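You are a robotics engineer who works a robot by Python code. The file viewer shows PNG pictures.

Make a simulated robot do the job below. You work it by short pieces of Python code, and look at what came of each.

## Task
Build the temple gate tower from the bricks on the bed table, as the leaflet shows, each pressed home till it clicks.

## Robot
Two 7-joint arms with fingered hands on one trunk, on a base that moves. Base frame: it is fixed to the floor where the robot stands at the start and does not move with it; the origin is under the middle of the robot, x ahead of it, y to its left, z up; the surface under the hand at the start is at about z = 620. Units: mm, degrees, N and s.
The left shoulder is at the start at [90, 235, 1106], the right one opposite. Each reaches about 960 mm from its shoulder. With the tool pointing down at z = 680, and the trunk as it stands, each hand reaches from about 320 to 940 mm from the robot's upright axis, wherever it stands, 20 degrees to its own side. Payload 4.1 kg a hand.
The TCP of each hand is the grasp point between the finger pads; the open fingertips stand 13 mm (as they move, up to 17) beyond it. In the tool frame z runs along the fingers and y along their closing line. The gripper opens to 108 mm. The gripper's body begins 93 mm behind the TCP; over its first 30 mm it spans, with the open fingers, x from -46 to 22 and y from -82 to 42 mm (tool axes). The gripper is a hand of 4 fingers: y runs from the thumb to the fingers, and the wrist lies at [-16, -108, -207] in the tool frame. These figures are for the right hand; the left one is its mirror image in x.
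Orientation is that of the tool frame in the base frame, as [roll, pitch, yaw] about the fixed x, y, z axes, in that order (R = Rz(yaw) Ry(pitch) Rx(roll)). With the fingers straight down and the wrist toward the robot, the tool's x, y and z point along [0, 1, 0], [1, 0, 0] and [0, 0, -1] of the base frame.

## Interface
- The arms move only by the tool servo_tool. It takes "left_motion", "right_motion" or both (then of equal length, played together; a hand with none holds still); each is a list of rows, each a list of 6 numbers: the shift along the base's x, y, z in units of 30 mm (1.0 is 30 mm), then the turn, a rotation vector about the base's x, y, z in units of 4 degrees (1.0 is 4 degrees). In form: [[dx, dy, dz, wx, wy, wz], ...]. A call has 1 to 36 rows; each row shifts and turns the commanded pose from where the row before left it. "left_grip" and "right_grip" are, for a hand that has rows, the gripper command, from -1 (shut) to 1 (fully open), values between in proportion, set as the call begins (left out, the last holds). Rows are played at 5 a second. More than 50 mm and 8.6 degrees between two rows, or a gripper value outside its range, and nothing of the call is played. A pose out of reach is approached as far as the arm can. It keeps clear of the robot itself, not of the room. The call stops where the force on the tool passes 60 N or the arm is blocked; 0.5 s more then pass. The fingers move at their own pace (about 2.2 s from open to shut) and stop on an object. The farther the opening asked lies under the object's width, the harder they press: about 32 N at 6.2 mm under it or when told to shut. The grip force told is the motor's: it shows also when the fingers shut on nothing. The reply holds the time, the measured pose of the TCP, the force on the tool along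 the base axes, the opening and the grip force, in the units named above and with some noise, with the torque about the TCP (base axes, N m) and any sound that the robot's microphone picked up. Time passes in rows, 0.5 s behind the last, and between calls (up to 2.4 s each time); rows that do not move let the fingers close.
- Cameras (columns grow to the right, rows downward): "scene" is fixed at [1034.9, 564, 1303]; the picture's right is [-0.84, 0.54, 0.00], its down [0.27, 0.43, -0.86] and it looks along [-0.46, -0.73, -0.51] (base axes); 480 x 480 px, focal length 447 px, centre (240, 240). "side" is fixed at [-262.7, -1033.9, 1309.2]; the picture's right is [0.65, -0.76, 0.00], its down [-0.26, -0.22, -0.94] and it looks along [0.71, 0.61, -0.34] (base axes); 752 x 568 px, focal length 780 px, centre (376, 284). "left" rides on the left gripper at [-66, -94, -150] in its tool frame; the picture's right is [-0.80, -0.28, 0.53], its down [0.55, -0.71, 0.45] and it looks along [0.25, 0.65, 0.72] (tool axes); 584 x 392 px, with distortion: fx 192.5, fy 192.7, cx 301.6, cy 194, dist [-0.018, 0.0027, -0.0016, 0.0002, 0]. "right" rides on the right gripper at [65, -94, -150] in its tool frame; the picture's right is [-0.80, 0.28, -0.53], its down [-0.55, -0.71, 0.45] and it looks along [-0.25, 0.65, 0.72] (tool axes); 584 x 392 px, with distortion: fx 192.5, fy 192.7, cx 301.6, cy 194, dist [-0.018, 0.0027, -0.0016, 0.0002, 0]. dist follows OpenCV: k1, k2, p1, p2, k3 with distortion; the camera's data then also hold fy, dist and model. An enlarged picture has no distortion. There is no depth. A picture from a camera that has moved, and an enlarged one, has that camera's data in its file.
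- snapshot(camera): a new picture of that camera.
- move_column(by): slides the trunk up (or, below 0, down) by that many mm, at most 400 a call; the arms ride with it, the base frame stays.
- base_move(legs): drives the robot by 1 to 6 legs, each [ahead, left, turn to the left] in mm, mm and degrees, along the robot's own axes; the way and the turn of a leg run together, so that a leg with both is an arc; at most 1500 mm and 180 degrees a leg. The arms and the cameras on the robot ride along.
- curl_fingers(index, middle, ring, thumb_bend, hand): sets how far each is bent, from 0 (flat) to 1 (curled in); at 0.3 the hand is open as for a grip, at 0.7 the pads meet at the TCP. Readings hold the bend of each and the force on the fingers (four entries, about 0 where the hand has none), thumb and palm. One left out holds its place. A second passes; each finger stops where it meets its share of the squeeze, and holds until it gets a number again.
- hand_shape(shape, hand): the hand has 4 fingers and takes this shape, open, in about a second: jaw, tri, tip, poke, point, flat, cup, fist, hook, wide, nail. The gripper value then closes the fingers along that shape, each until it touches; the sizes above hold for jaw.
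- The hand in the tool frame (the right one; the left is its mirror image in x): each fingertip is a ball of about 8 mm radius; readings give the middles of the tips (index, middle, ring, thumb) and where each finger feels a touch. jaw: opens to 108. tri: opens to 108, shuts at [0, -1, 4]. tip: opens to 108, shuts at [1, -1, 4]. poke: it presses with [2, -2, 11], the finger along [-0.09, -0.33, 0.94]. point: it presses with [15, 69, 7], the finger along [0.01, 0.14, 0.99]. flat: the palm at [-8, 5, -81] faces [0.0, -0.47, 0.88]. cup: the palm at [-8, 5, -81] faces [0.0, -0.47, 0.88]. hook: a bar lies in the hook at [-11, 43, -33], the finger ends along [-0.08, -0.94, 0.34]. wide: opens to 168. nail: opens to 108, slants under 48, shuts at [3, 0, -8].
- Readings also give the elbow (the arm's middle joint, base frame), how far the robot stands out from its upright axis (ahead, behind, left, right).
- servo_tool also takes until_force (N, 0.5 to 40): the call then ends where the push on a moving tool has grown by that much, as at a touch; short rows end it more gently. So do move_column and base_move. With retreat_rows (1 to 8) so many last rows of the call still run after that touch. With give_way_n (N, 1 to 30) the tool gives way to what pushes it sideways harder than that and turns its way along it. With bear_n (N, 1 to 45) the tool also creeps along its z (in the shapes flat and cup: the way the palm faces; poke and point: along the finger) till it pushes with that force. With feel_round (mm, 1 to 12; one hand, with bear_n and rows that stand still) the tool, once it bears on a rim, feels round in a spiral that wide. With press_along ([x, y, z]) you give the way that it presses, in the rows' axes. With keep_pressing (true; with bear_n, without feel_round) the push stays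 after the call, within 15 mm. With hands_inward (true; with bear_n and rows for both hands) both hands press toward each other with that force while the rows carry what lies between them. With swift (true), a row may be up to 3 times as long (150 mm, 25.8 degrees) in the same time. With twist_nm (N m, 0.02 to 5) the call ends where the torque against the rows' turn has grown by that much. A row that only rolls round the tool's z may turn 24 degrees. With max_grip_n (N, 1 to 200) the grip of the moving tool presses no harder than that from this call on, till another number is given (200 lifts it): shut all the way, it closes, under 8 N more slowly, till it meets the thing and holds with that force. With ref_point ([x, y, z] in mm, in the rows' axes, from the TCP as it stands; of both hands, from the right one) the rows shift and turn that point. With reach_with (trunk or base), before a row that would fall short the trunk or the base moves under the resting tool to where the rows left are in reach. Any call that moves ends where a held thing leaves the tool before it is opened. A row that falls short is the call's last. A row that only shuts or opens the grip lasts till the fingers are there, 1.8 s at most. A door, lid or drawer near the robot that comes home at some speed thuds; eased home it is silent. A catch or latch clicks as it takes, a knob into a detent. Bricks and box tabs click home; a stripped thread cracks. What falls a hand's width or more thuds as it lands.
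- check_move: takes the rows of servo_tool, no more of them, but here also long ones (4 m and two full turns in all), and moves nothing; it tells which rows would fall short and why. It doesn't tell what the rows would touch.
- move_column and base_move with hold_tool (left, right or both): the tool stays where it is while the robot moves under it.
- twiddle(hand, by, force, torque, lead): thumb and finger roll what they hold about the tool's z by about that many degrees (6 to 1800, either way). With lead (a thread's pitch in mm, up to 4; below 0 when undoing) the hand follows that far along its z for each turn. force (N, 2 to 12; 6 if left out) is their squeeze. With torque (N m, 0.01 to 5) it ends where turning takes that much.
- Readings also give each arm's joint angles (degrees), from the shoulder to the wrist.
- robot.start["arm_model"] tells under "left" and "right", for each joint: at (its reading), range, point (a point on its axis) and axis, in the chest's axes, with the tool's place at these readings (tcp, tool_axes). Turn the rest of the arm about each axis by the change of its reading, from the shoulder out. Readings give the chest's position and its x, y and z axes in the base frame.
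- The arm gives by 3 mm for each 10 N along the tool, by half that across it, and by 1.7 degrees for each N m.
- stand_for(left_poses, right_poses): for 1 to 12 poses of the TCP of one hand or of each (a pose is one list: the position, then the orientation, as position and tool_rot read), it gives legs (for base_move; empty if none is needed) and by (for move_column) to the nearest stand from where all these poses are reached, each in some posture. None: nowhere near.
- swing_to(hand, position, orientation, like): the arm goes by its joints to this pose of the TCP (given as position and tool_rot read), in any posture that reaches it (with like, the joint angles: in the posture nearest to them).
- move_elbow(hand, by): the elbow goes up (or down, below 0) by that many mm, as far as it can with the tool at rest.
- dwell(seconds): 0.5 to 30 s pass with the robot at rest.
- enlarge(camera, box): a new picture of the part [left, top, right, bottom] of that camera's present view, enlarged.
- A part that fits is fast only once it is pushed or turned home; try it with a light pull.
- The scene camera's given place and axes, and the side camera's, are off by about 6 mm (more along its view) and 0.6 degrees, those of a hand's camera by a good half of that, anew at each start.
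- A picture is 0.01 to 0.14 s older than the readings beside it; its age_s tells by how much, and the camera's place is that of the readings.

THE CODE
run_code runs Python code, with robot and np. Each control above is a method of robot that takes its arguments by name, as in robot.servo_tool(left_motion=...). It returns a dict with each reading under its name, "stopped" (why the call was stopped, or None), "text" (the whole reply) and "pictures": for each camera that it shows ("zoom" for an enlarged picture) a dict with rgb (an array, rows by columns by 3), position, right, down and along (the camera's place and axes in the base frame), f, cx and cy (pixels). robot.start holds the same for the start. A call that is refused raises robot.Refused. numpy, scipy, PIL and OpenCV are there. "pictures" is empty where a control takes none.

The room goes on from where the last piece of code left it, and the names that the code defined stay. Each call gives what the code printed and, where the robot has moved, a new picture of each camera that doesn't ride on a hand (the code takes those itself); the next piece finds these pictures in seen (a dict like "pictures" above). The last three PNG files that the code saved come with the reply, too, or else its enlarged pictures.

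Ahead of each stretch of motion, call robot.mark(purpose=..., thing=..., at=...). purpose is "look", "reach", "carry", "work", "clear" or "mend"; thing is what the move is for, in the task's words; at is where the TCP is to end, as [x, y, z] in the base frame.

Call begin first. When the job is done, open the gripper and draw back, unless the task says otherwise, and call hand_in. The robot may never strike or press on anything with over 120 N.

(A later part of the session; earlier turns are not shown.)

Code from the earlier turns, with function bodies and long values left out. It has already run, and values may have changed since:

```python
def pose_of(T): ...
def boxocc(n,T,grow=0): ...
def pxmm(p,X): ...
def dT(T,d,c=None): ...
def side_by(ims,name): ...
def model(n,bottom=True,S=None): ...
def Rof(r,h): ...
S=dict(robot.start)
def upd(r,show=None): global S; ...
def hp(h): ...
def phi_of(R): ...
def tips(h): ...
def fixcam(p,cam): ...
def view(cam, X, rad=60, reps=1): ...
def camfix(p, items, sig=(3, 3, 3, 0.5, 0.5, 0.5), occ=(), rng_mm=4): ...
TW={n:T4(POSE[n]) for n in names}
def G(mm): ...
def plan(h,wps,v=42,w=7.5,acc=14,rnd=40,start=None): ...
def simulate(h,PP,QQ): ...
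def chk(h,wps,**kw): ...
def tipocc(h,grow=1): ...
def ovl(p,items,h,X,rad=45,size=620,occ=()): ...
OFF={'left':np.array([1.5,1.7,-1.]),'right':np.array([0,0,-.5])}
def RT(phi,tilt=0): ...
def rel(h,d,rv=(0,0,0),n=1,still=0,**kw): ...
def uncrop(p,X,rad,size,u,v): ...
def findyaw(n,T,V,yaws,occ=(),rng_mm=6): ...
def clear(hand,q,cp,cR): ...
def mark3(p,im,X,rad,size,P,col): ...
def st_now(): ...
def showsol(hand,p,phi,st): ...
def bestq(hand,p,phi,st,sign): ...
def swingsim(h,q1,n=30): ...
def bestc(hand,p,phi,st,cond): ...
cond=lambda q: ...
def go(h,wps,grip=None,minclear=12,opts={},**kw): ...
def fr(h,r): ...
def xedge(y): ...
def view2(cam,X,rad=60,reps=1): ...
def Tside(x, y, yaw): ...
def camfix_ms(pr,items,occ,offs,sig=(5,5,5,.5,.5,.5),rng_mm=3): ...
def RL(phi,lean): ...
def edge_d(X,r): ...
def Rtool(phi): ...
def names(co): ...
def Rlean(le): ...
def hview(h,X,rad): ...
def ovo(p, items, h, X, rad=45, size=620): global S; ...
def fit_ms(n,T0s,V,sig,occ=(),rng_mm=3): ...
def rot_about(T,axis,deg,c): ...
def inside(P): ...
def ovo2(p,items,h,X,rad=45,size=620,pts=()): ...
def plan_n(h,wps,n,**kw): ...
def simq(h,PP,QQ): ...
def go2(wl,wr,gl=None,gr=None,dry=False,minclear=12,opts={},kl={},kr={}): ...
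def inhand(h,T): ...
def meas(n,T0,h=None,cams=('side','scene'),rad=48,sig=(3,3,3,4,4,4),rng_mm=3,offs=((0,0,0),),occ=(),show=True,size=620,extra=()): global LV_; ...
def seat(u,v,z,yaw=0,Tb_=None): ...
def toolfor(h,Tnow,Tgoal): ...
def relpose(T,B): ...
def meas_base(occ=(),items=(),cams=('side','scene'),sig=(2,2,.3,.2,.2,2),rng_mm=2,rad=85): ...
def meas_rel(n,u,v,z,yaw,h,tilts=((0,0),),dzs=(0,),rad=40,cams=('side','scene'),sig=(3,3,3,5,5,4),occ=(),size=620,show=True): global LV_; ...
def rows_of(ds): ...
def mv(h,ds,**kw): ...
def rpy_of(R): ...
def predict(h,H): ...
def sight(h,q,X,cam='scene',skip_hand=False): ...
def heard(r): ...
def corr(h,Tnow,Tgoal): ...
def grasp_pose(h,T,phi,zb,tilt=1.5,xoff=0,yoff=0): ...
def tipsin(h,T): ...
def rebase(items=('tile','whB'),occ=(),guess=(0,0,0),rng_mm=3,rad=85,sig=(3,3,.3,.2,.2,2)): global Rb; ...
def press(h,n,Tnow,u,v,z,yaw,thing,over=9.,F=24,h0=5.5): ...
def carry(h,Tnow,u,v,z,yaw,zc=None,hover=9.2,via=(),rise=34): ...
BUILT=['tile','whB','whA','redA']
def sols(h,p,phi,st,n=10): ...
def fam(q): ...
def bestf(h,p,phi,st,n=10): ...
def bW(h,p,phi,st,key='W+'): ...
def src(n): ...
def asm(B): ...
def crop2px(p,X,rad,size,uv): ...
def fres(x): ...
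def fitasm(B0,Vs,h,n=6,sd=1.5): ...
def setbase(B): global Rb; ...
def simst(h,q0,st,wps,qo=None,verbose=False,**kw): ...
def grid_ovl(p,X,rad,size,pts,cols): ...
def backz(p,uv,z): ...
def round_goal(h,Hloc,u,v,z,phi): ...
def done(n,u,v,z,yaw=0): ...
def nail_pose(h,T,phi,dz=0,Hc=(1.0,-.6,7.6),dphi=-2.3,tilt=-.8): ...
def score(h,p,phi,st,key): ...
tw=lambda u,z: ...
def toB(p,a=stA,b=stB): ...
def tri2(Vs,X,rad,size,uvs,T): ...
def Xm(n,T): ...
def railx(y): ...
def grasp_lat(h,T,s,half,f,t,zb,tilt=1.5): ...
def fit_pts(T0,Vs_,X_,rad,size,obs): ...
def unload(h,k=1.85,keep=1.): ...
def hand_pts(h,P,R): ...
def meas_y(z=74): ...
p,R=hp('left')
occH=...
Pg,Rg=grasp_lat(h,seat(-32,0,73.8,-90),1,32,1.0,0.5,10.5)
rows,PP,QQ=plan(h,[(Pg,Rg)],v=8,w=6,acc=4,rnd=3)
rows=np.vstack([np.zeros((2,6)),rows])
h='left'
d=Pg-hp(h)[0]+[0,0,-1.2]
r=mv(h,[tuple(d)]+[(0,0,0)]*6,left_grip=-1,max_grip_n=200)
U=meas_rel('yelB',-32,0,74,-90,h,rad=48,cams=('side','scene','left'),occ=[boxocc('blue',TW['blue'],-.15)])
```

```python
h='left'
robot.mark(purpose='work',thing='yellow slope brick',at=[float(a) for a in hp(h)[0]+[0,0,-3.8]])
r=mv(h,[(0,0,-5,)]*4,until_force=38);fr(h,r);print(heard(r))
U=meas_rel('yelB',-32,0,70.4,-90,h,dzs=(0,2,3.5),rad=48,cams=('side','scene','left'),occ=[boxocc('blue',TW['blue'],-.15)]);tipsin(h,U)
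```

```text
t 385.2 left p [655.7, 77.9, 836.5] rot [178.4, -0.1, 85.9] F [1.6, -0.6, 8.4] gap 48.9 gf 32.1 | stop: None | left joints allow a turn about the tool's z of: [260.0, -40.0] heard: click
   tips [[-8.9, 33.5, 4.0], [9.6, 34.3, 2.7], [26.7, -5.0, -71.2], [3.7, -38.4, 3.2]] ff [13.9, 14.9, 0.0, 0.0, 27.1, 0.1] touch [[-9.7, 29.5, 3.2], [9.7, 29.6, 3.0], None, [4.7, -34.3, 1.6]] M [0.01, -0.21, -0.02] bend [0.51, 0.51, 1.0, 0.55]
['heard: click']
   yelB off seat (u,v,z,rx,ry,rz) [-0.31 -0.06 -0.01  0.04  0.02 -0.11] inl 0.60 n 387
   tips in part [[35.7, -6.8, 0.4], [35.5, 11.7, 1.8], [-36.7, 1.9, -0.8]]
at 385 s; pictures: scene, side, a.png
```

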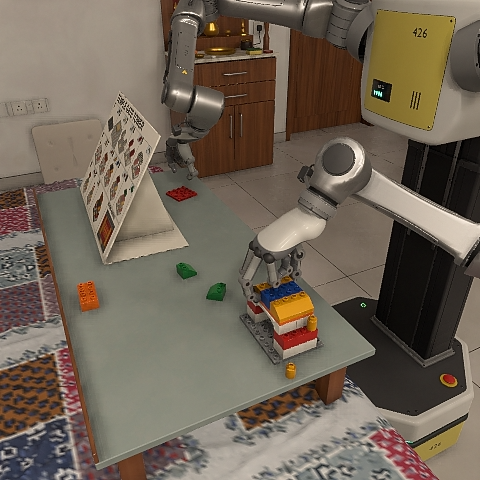

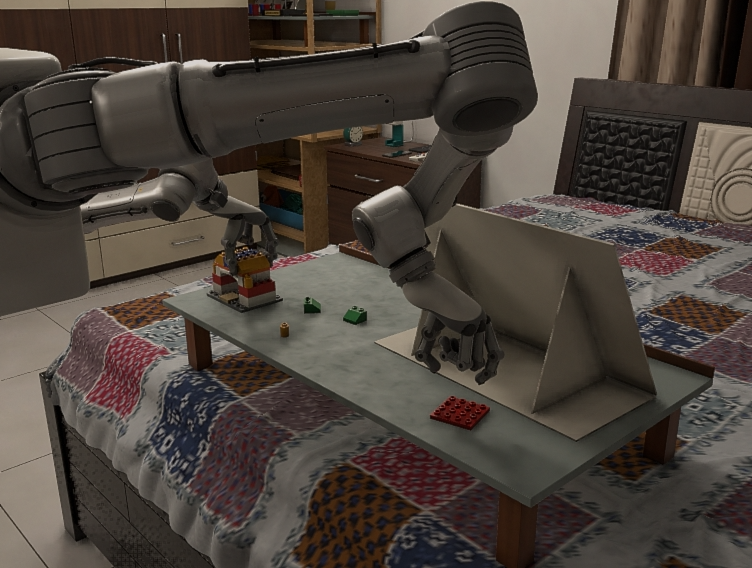

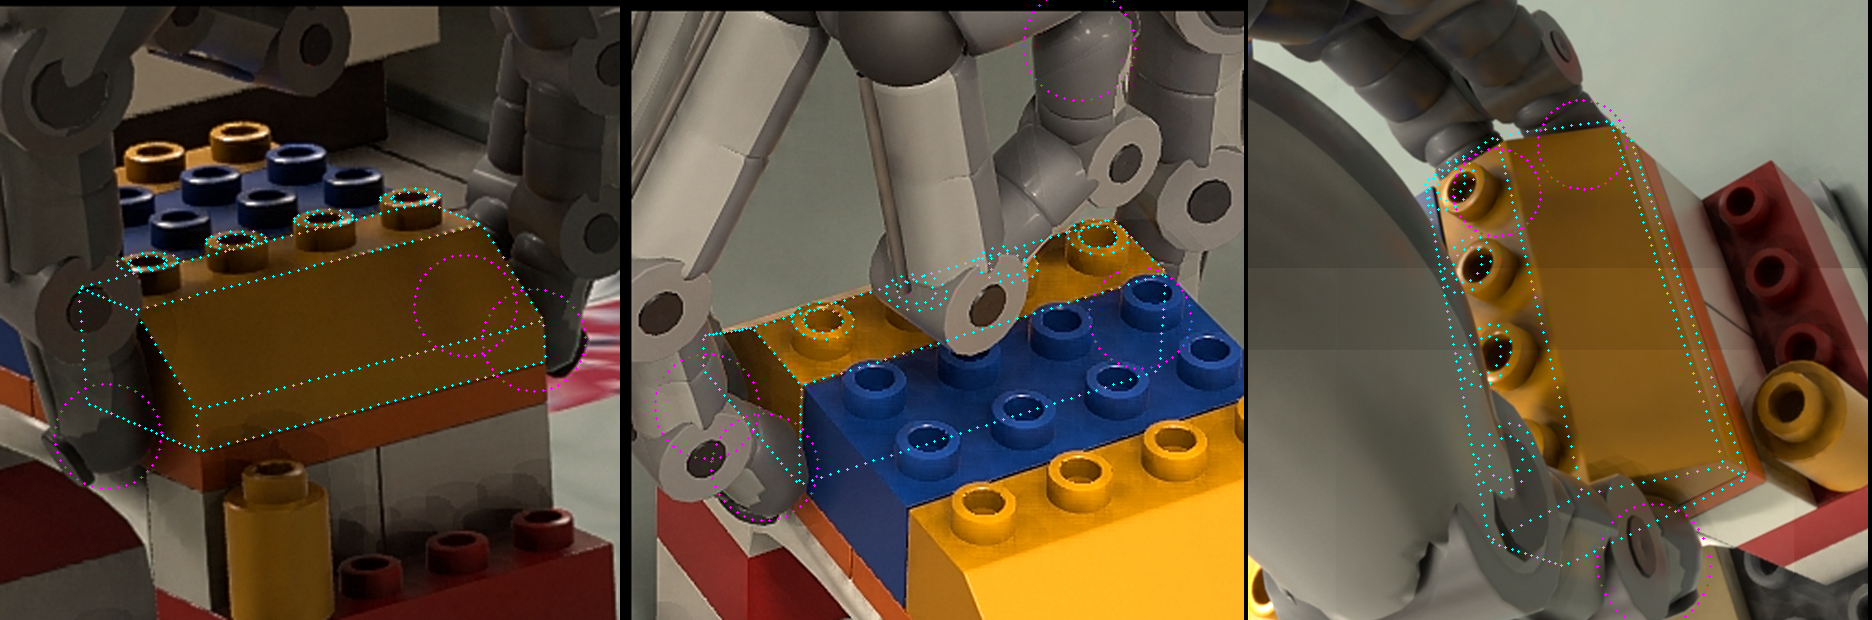

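```python
done('yelB',-32,0,70.4,-90)
print(S['right_fingertips'],S['right_finger_gap'],S['right_tool_rot'],S['right_position'],OFF)
T=TW['redP'];print(pose_of(T))
X=T[:3,3]+[0,0,30]
Vs=[view2(c_,X,70) for c_ in('side','scene')]+[hview('right',X,70)]
side_by([ovo(p_,[('redP',T)],'right',X,70,640) for p_ in Vs],'a.png')
```

```text
[[0.2, 34.6, -4.7], [-8.6, -3.9, -51.1], [-26.6, -6.5, -60.2], [-2.7, -35.4, -5.6]] 53.6 [-179.9, 0.0, 7.2] [549.0, -480.2, 824.5] {'left': array([ 1.6,  1.3, -0.6]), 'right': array([ 1.6,  1.3, -0.6])}
[ 551.87 -483.08  762.02    9.21]
at 385 s; pictures: a.png
```

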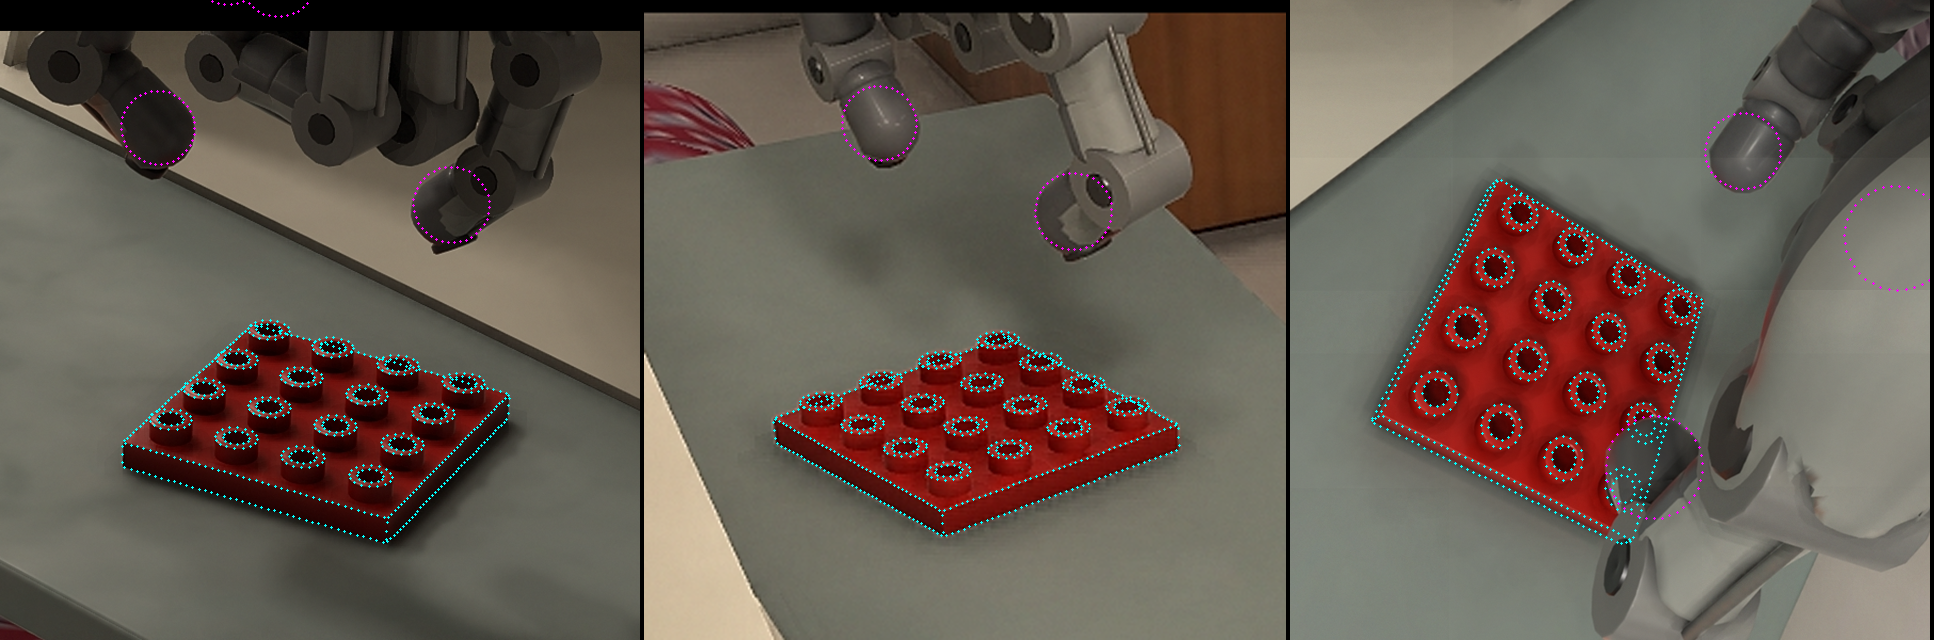

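```python
h='left';p0=hp(h)[0]
PARK=np.array([690,300,890.])
robot.mark(purpose='clear',thing='yellow slope brick',at=[float(a) for a in p0+[0,0,50]])
unload(h)
r=mv(h,[(0,0,0)],left_grip=G(78));fr(h,r)
Pg,Rg=nail_pose('right',TW['redP'],-80.8,dz=7,Hc=(-1.1,-.4,8.9),dphi=-2.3,tilt=-.8)
print(Pg,rpy_of(Rg))
p0=hp(h)[0]
go2([(p0+[0,0,55],None),(PARK,-40)],[(Pg,Rg)],gr=50.3,dry=True)
```

```text
t 385.9 left p [654.6, 79.2, 835.0] rot [178.6, 0.0, 85.9] F [0.6, -0.5, 3.4] gap 47.5 gf 32.1 | stop: None | left joints allow a turn about the tool's z of: [260.0, -30.0]
t 387.4 left p [655.0, 80.6, 833.1] rot [178.7, 0.0, 86.0] F [0.2, -0.2, 0.4] gap 76.7 gf 0.0 | stop: None | left joints allow a turn about the tool's z of: [260.0, -30.0]
   tips [[-10.3, 47.5, 4.5], [9.3, 47.6, 4.6], [27.3, -8.1, -60.2], [5.2, -46.7, 2.7]] ff [0.0, 0.1, 0.0, 0.1, 0.0, 0.0] touch None M [0.0, 0.04, 0.01] bend [0.41, 0.41, 0.95, 0.43]
[ 551.43 -484.77  778.52] [-179.2, 1.2722218725854067e-14, 6.900000000000003]
10 rows [('left', 101, True, 11, [17.0, 81.0, -23.0, 114.0, 81.0, -51.0, -2.0]), ('right', 42, True, 32, [84.0, 59.0, -112.0, 104.0, -117.0, 80.0, -32.0])] other 325
every row is in reach
left fingertips at the last pose, as now bent (base frame): [[719.0, 261.0, 887.0], [731.0, 276.0, 887.0], [700.0, 325.0, 951.0], [657.0, 333.0, 889.0]]
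right fingertips at the last pose, as now bent (base frame): [[556.0, -519.0, 784.0], [542.0, -482.0, 830.0], [524.0, -481.0,
at 387 s; pictures: scene, side
```

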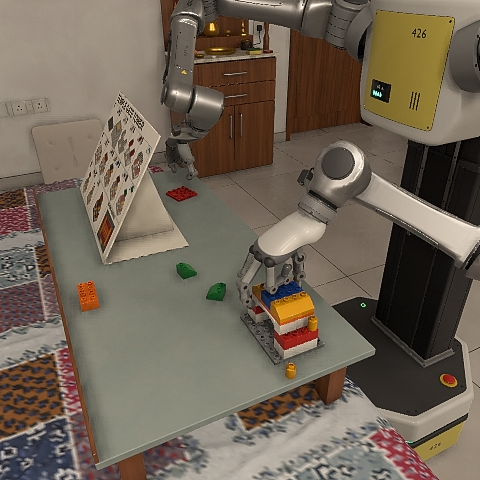

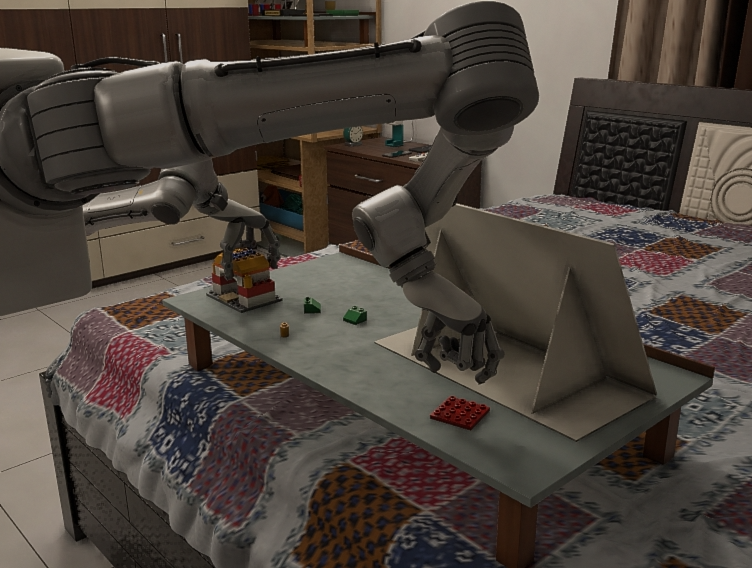

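```python
robot.mark(purpose='reach',thing='red 4x4 plate',at=[float(a) for a in Pg])
r=go2([(p0+[0,0,62],None),(PARK+[0,0,5],-40)],[(Pg,Rg)],gr=50.3)
h='right';fr(h,r)
T=TW['redP'];tipsin(h,T)
X=T[:3,3]+[0,0,10]
Vs=[view2(c_,X,52) for c_ in('side','scene')]+[hview('right',X,52)]
side_by([ovo(p_,[('redP',T)],'right',X,52,640) for p_ in Vs],'a.png')
```

```text
10 rows [('left', 101, True, 11, [17.0, 81.0, -21.0, 114.0, 82.0, -52.0, -2.0]), ('right', 42, True, 32, [84.0, 59.0, -112.0, 104.0, -117.0, 80.0, -32.0])] other 325
t 390.1 left p [689.0, 300.4, 895.5] rot [179.9, -0.4, 50.0] F [-0.1, -0.7, -0.9] gap 76.5 gf 0.1 | stop: None | left joints allow a turn about the tool's z of: [180.0, -150.0] right joints allow a turn about the tool's z of: [260.0, -160.0]
t 390.1 right p [552.1, -483.9, 779.8] rot [-179.6, -0.2, 7.2] F [0.1, 0.2, 0.1] gap 49.4 gf 0.1 | stop: None | left joints allow a turn about the tool's z of: [180.0, -150.0] right joints allow a turn about the tool's z of: [260.0, -160.0]
   err [ 1.  -0.4 -0.5] [-0.7 -0.9 -1.3] [15.6, 81.2, -20.4, 114.8, 80.9, -51.2, -1.6] [83.8, 59.4, -111.8, 105.0, -117.5, 80.3, -31.7]
   tips [[0.0, 31.4, -6.4], [-10.2, -3.6, -51.4], [-26.6, -6.5, -60.2], [-2.2, -33.3, -7.6]] ff [0.0, 0.0, 0.0, 0.0, 0.1, 0.0] touch None M [0.02, 0.02, 0.01] bend [0.57, 0.93, 0.95, 0.3]
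   tips in part [[0.8, -31.2, 23.4], [-8.4, 3.8, 68.6], [0.8, 33.5, 25.0]]
at 390 s; pictures: scene, side, a.png
```

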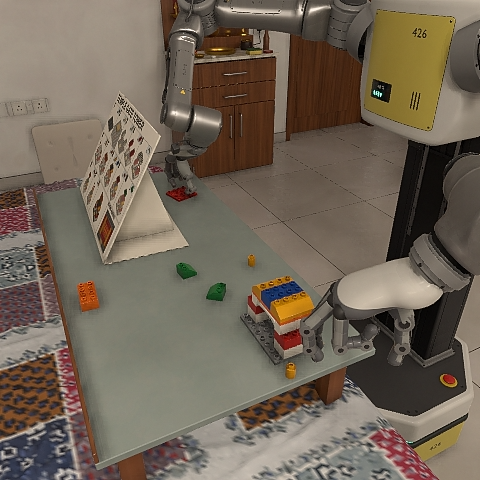

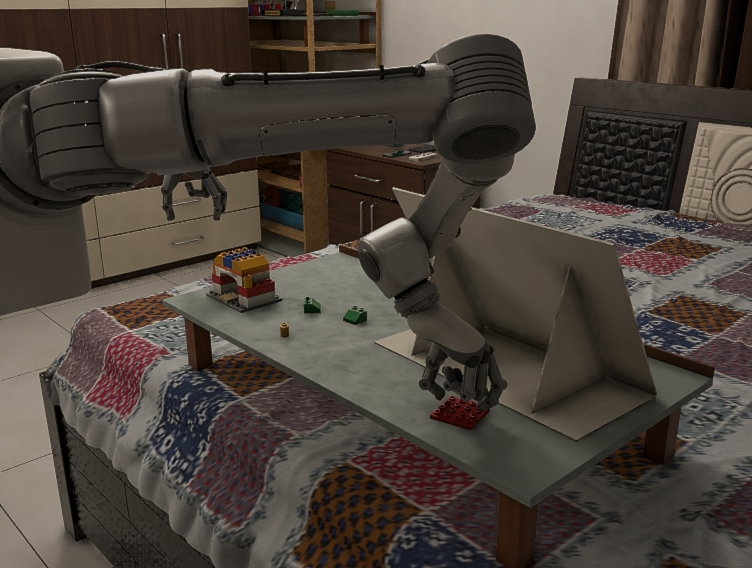

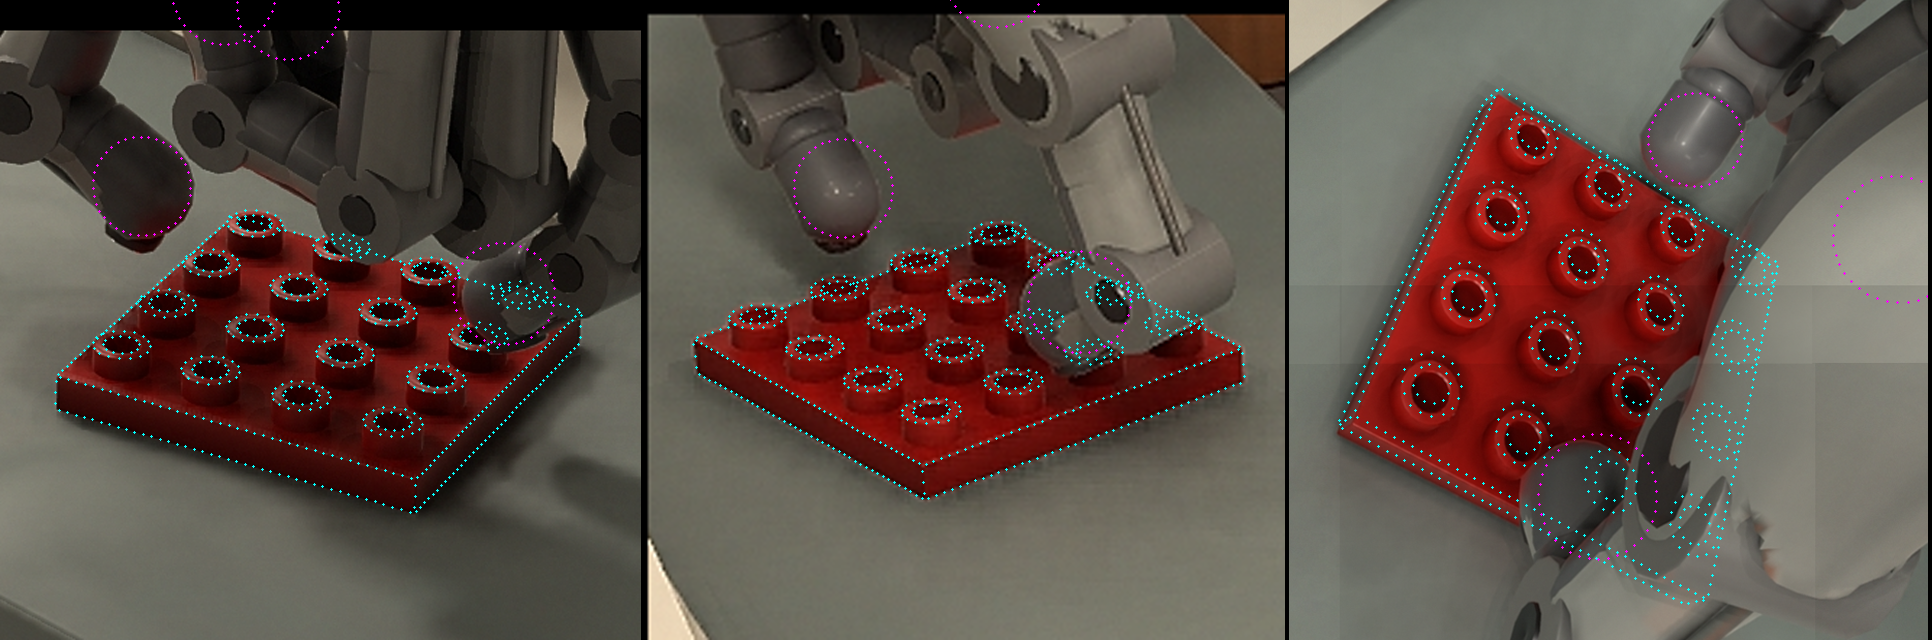

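```python
h='right';tp=tips(h)+OFF[h]
ims=[];VV={}
for i in (3,0):
    Xi=tp[i]+[0,0,-5];Vi=[view2(c_,Xi,22) for c_ in('side','scene')];VV[i]=(Vi,Xi)
    ims+= [ovo(p_,[],h,Xi,20,480) for p_ in Vi]
side_by(ims,'a.png')
```

```text
at 390 s; pictures: a.png
```

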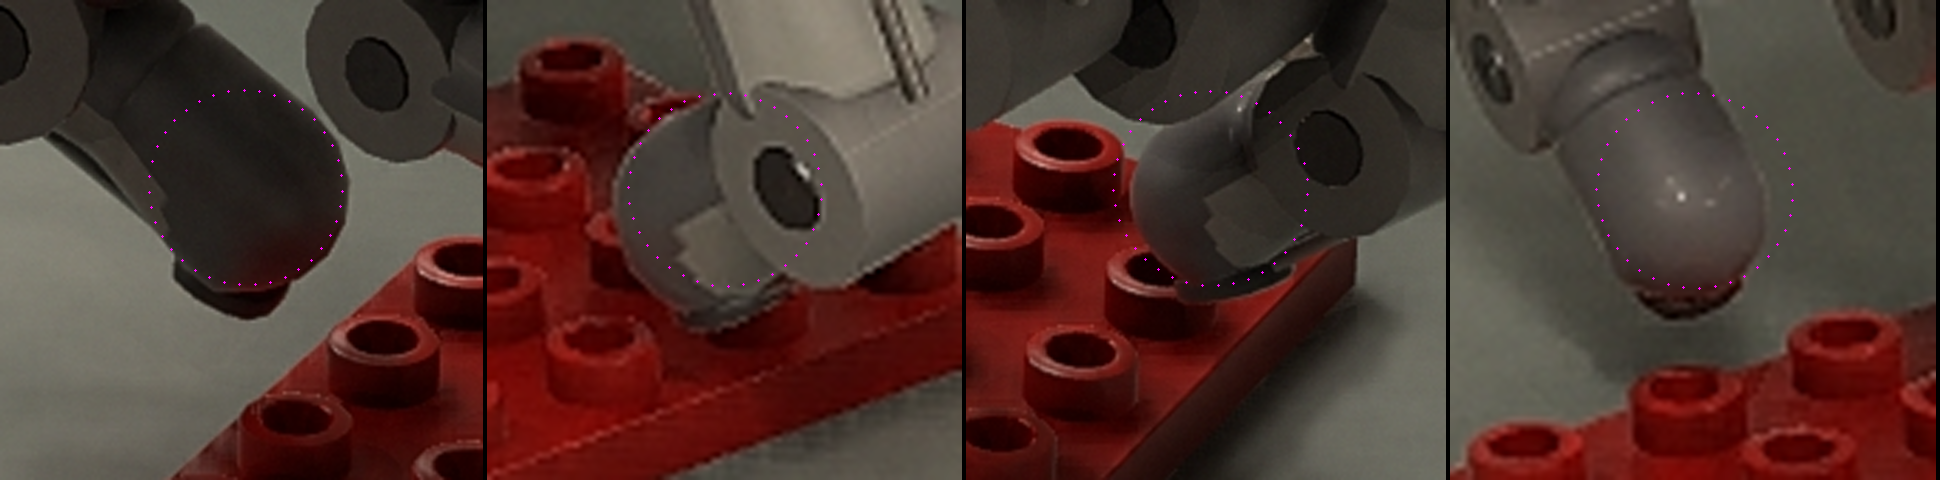

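```python
T=TW['redP']
a=tri2(VV[3][0],VV[3][1],20,480,[((251,193),(226,205)),((264,310),(216,324))],T)
b=tri2(VV[0][0],VV[0][1],20,480,[((248,195),(228,205)),((215,296),(240,314))],T)
tipsin(h,T)
```

```text
[ 2.1 33.5 23.9] res 0.06
   [ 3.1 32.4 12.9] res 0.15
   [  2.1 -31.3  22.3] res 0.28
   [  2.3 -29.5  12.7] res 1.01
   tips in part [[0.8, -31.2, 23.4], [-8.4, 3.8, 68.6], [0.8, 33.5, 25.0]]
at 390 s; pictures: none, as the robot has not moved
```

```python
h='right';T=TW['redP']
d=T[:3,:3]@np.array([-2.2,-1.2,0])
robot.mark(purpose='reach',thing='red 4x4 plate',at=[float(a) for a in hp(h)[0]+d+[0,0,-8]])
r=mv(h,[(d[0],d[1],-1),(0,0,-3),(0,0,-2.5),(0,0,-2),(0,0,-2),(0,0,-1.5)],right_grip=G(47.1),until_force=4);fr(h,r)
tipsin(h,T)
X=T[:3,3]+[0,0,8]
Vs=[view2(c_,X,48) for c_ in('side','scene')]+[hview('right',X,48)]
side_by([ovo(p_,[],'right',X,48,640) for p_ in Vs],'a.png')
```

```text
t 391.4 right p [550.7, -484.9, 774.7] rot [-179.5, 0.1, 6.9] F [0.4, -0.3, 0.4] gap 47.4 gf 0.0 | stop: stopped in row 4 (right hand): the force on the tool changed by as much as was asked; the commanded pose now lies on the row's line, as far along as the tool got | right joints allow a turn about the tool's z of: [360.0, -160.0] stopped in row 4 (right hand): the force on the tool changed by as much as was asked; the commanded pose now lies on the row's line, as far along as the tool got
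   tips [[-0.4, 30.8, -6.8], [-10.2, -3.6, -51.4], [-27.0, -8.1, -58.5], [-2.2, -31.8, -9.0]] ff [0.0, 0.0, 0.1, 0.0, 0.0, 0.1] touch None M [-0.02, 0.04, -0.02] bend [0.58, 0.93, 0.95, 0.29]
   tips in part [[-1.3, -31.4, 18.6], [-9.6, 3.0, 63.5], [-0.6, 31.2, 21.4]]
at 391 s; pictures: scene, side, a.png
```

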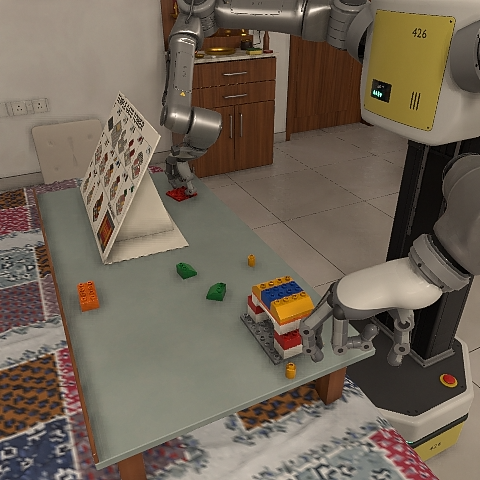

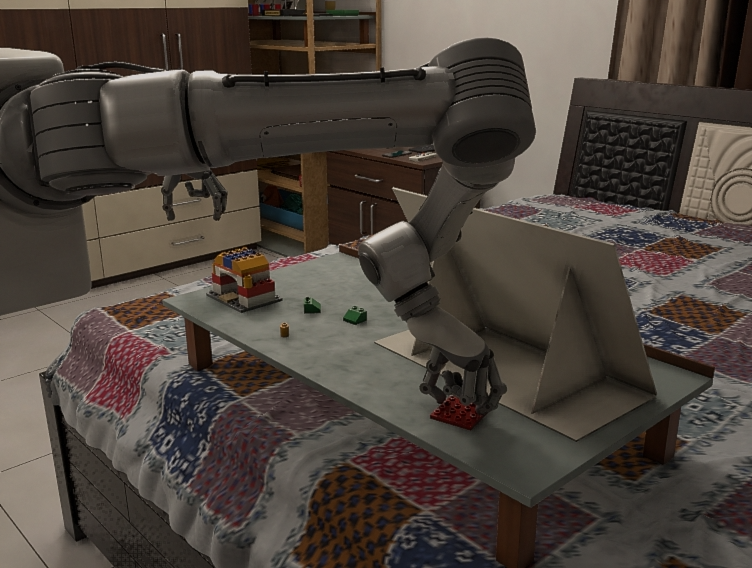

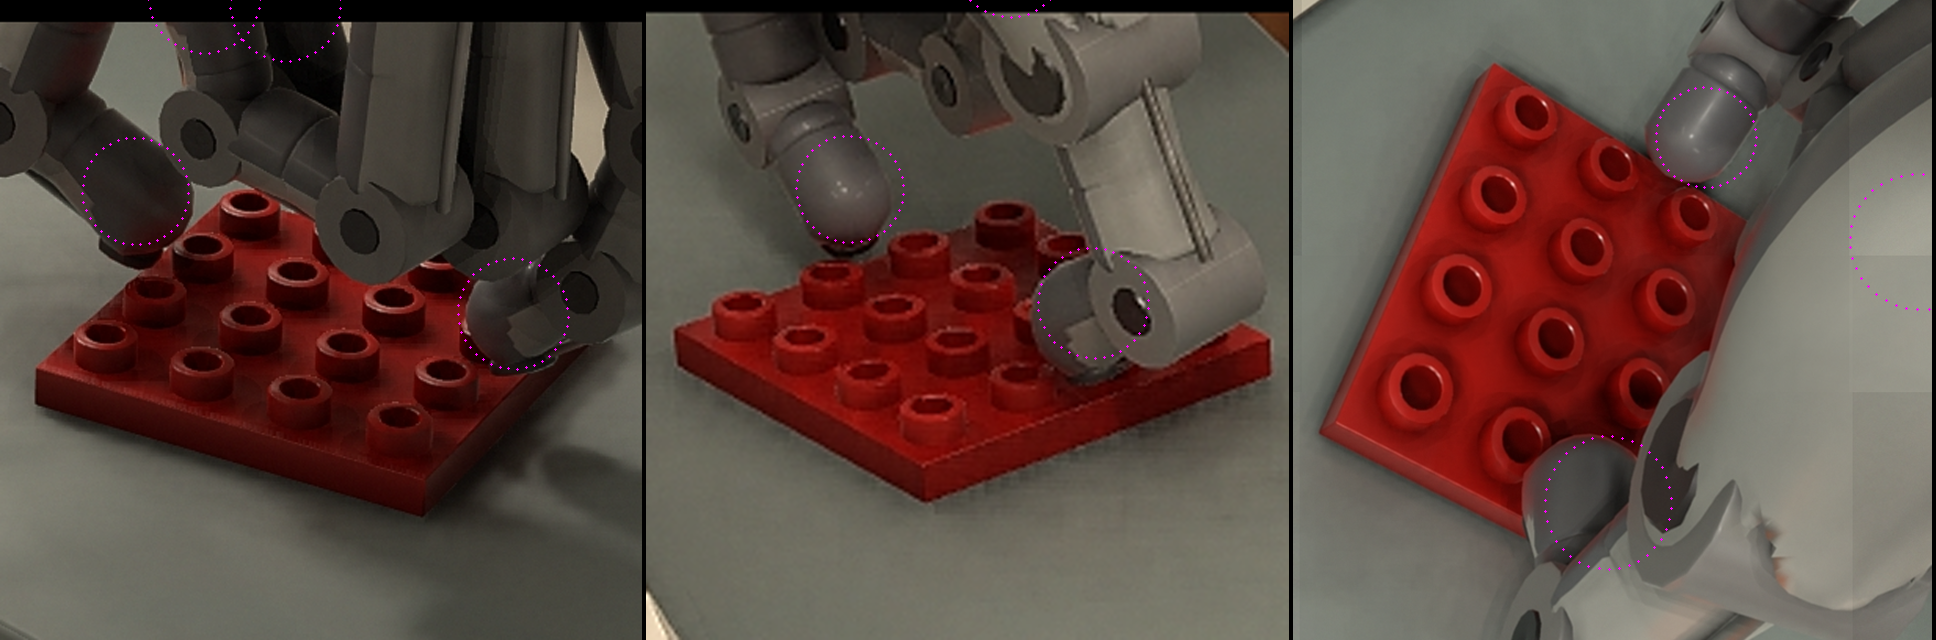

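```python
h='right';tp=tips(h)+OFF[h]
ims=[];VV={}
for i in (3,0):
    Xi=tp[i]+[0,0,-8];Vi=[view2(c_,Xi,22) for c_ in('side','scene')];VV[i]=(Vi,Xi)
    for p_ in Vi:
        im=ovl(p_,[('redP',TW['redP'])],None,Xi,20,480);ims.append((255*(im/255.)**.7).astype(np.uint8))
side_by(ims,'a.png')
```

```text
at 391 s; pictures: a.png
```

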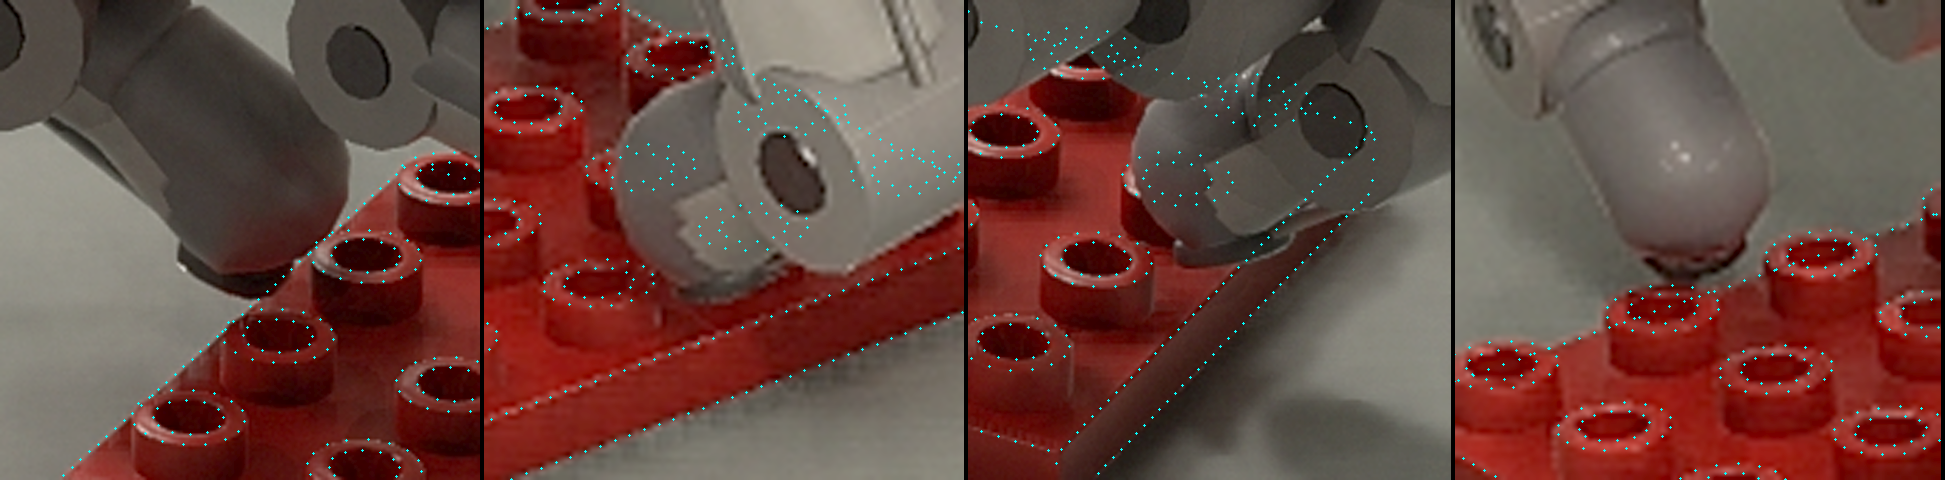

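```python
T=TW['redP']
a=tri2(VV[3][0],VV[3][1],20,480,[((250,172),(230,182)),((266,290),(216,298))],T)
b=tri2(VV[0][0],VV[0][1],20,480,[((250,166),(232,172)),((222,262),(240,278))],T)
tipsin(h,T)
```

```text
[ 0.6 31.2 19.5] res 0.03
   [ 1.5 29.7  8.5] res 0.23
   [ -0.4 -31.3  17.4] res 0.04
   [  0.1 -29.7   8.2] res 0.69
   tips in part [[-1.3, -31.4, 18.6], [-9.6, 3.0, 63.5], [-0.6, 31.2, 21.4]]
at 391 s; pictures: none, as the robot has not moved
```

```python
h='right';p,R=hp(h)
rv=R[:,0]*(-0.8);d=T[:3,:3]@np.array([-.4,0,0])
r=mv(h,[(d[0],d[1],-2,*rv),(0,0,-1.6)]);fr(h,r);tipsin(h,T)
```

```text
t 393.1 right p [549.4, -486.8, 772.0] rot [179.9, 0.0, 6.9] F [0.1, 0.6, 0.5] gap 48.3 gf 0.0 | stop: None | right joints allow a turn about the tool's z of: [260.0, -160.0]
   tips [[-0.8, 30.9, -7.1], [-10.2, -3.6, -51.4], [-27.0, -8.1, -58.5], [-2.2, -31.8, -9.0]] ff [0.0, 0.0, 0.0, 0.1, 0.9, 0.0] touch [None, None, None, [0.6, -28.0, 0.1]] M [0.03, 0.05, -0.01] bend [0.59, 0.93, 0.95, 0.31]
   tips in part [[-3.3, -33.1, 16.5], [-11.3, 1.8, 60.8], [-2.2, 29.6, 18.3]]
at 393 s; pictures: scene, side
```

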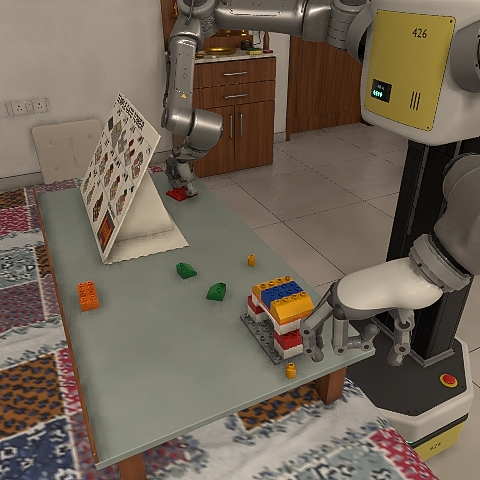

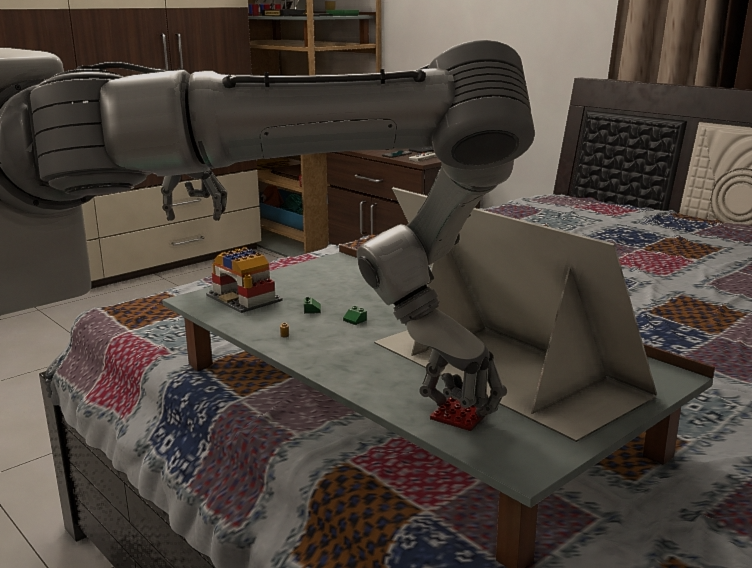

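```python
def nailviews(h,n,T,dz=-8):
    tp=tips(h)+OFF[h];ims=[];VV={}
    for i in (3,0):
        Xi=tp[i]+[0,0,dz];Vi=[view2(c_,Xi,22) for c_ in('side','scene')];VV[i]=(Vi,Xi)
        for p_ in Vi:
            im=ovl(p_,[(n,T)],None,Xi,20,480);ims.append((255*(im/255.)**.7).astype(np.uint8))
    side_by(ims,'b.png');return VV
U=meas('redP',TW['redP'],'right',cams=('side','scene','right'),rad=50,sig=(3,3,.5,1,1,3))
VV=nailviews('right','redP',U)
```

```text
redP at [ 550.42 -484.39  761.99] rpy [-0.   0.   9.2] inl 0.65 n 1012
   tips in part [[-1.6, -32.0, 16.5], [-9.7, 2.9, 60.8], [-0.6, 30.7, 18.4]]
at 393 s; pictures: a.png, b.png
```

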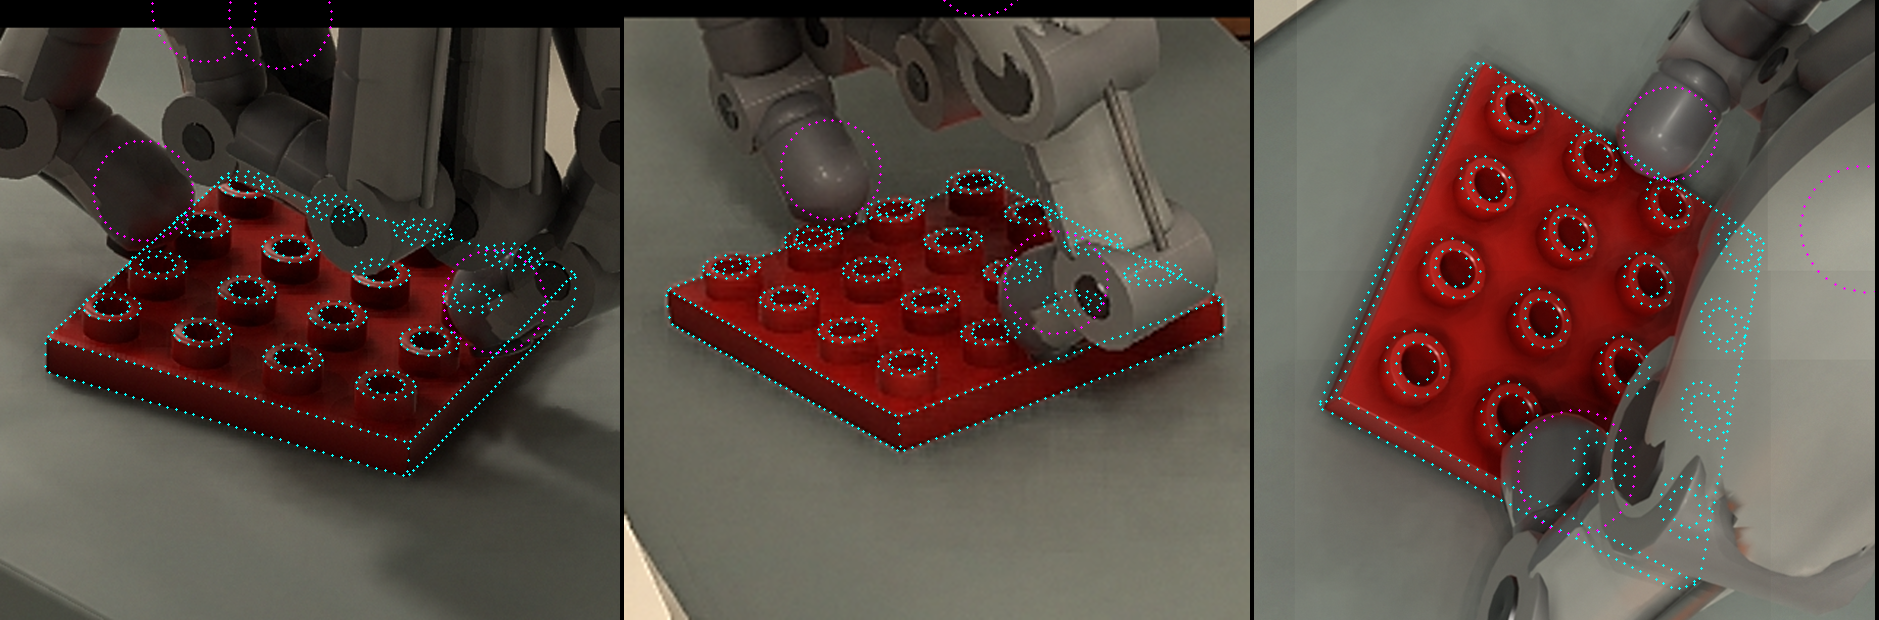

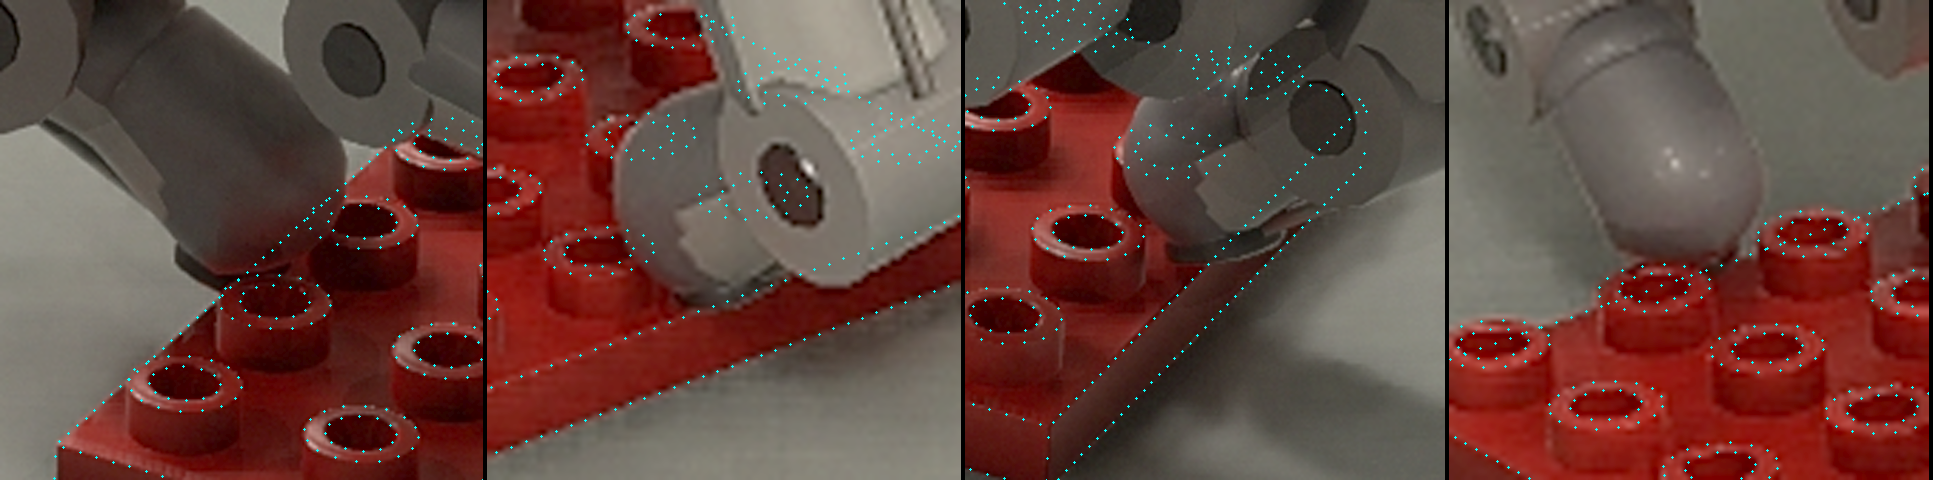

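```python
TW['redP']=U
r=mv(h,[(0,0,-1)]+[(0,0,0)]*5,right_grip=-1,max_grip_n=6);fr(h,r)
U=meas('redP',TW['redP'],'right',cams=('side','scene','right'),rad=50,sig=(3,3,1,2,2,3))
VV=nailviews('right','redP',U)
```

```text
t 394.8 right p [549.1, -486.4, 771.6] rot [179.7, 0.0, 6.8] F [0.8, 0.2, 2.7] gap 46.2 gf 6.0 | stop: None | right joints allow a turn about the tool's z of: [260.0, -160.0]
   tips [[1.2, 30.0, -8.3], [-10.3, -3.7, -61.6], [-26.9, -5.1, -70.4], [-1.5, -30.4, -8.9]] ff [7.7, 0.0, 0.1, 0.1, 5.9, 0.0] touch [[1.1, 27.7, -0.5], None, None, [-0.2, -26.9, -0.3]] M [-0.03, -0.01, -0.02] bend [0.6, 1.0, 1.0, 0.31]
   redP at [ 549.98 -484.79  761.99] rpy [-0.  -0.1  8.5] inl 0.63 n 1010
   tips in part [[1.0, -30.4, 17.5], [-9.4, 3.9, 70.6], [0.1, 30.1, 17.8]]
at 395 s; pictures: scene, side, a.png, b.png
```

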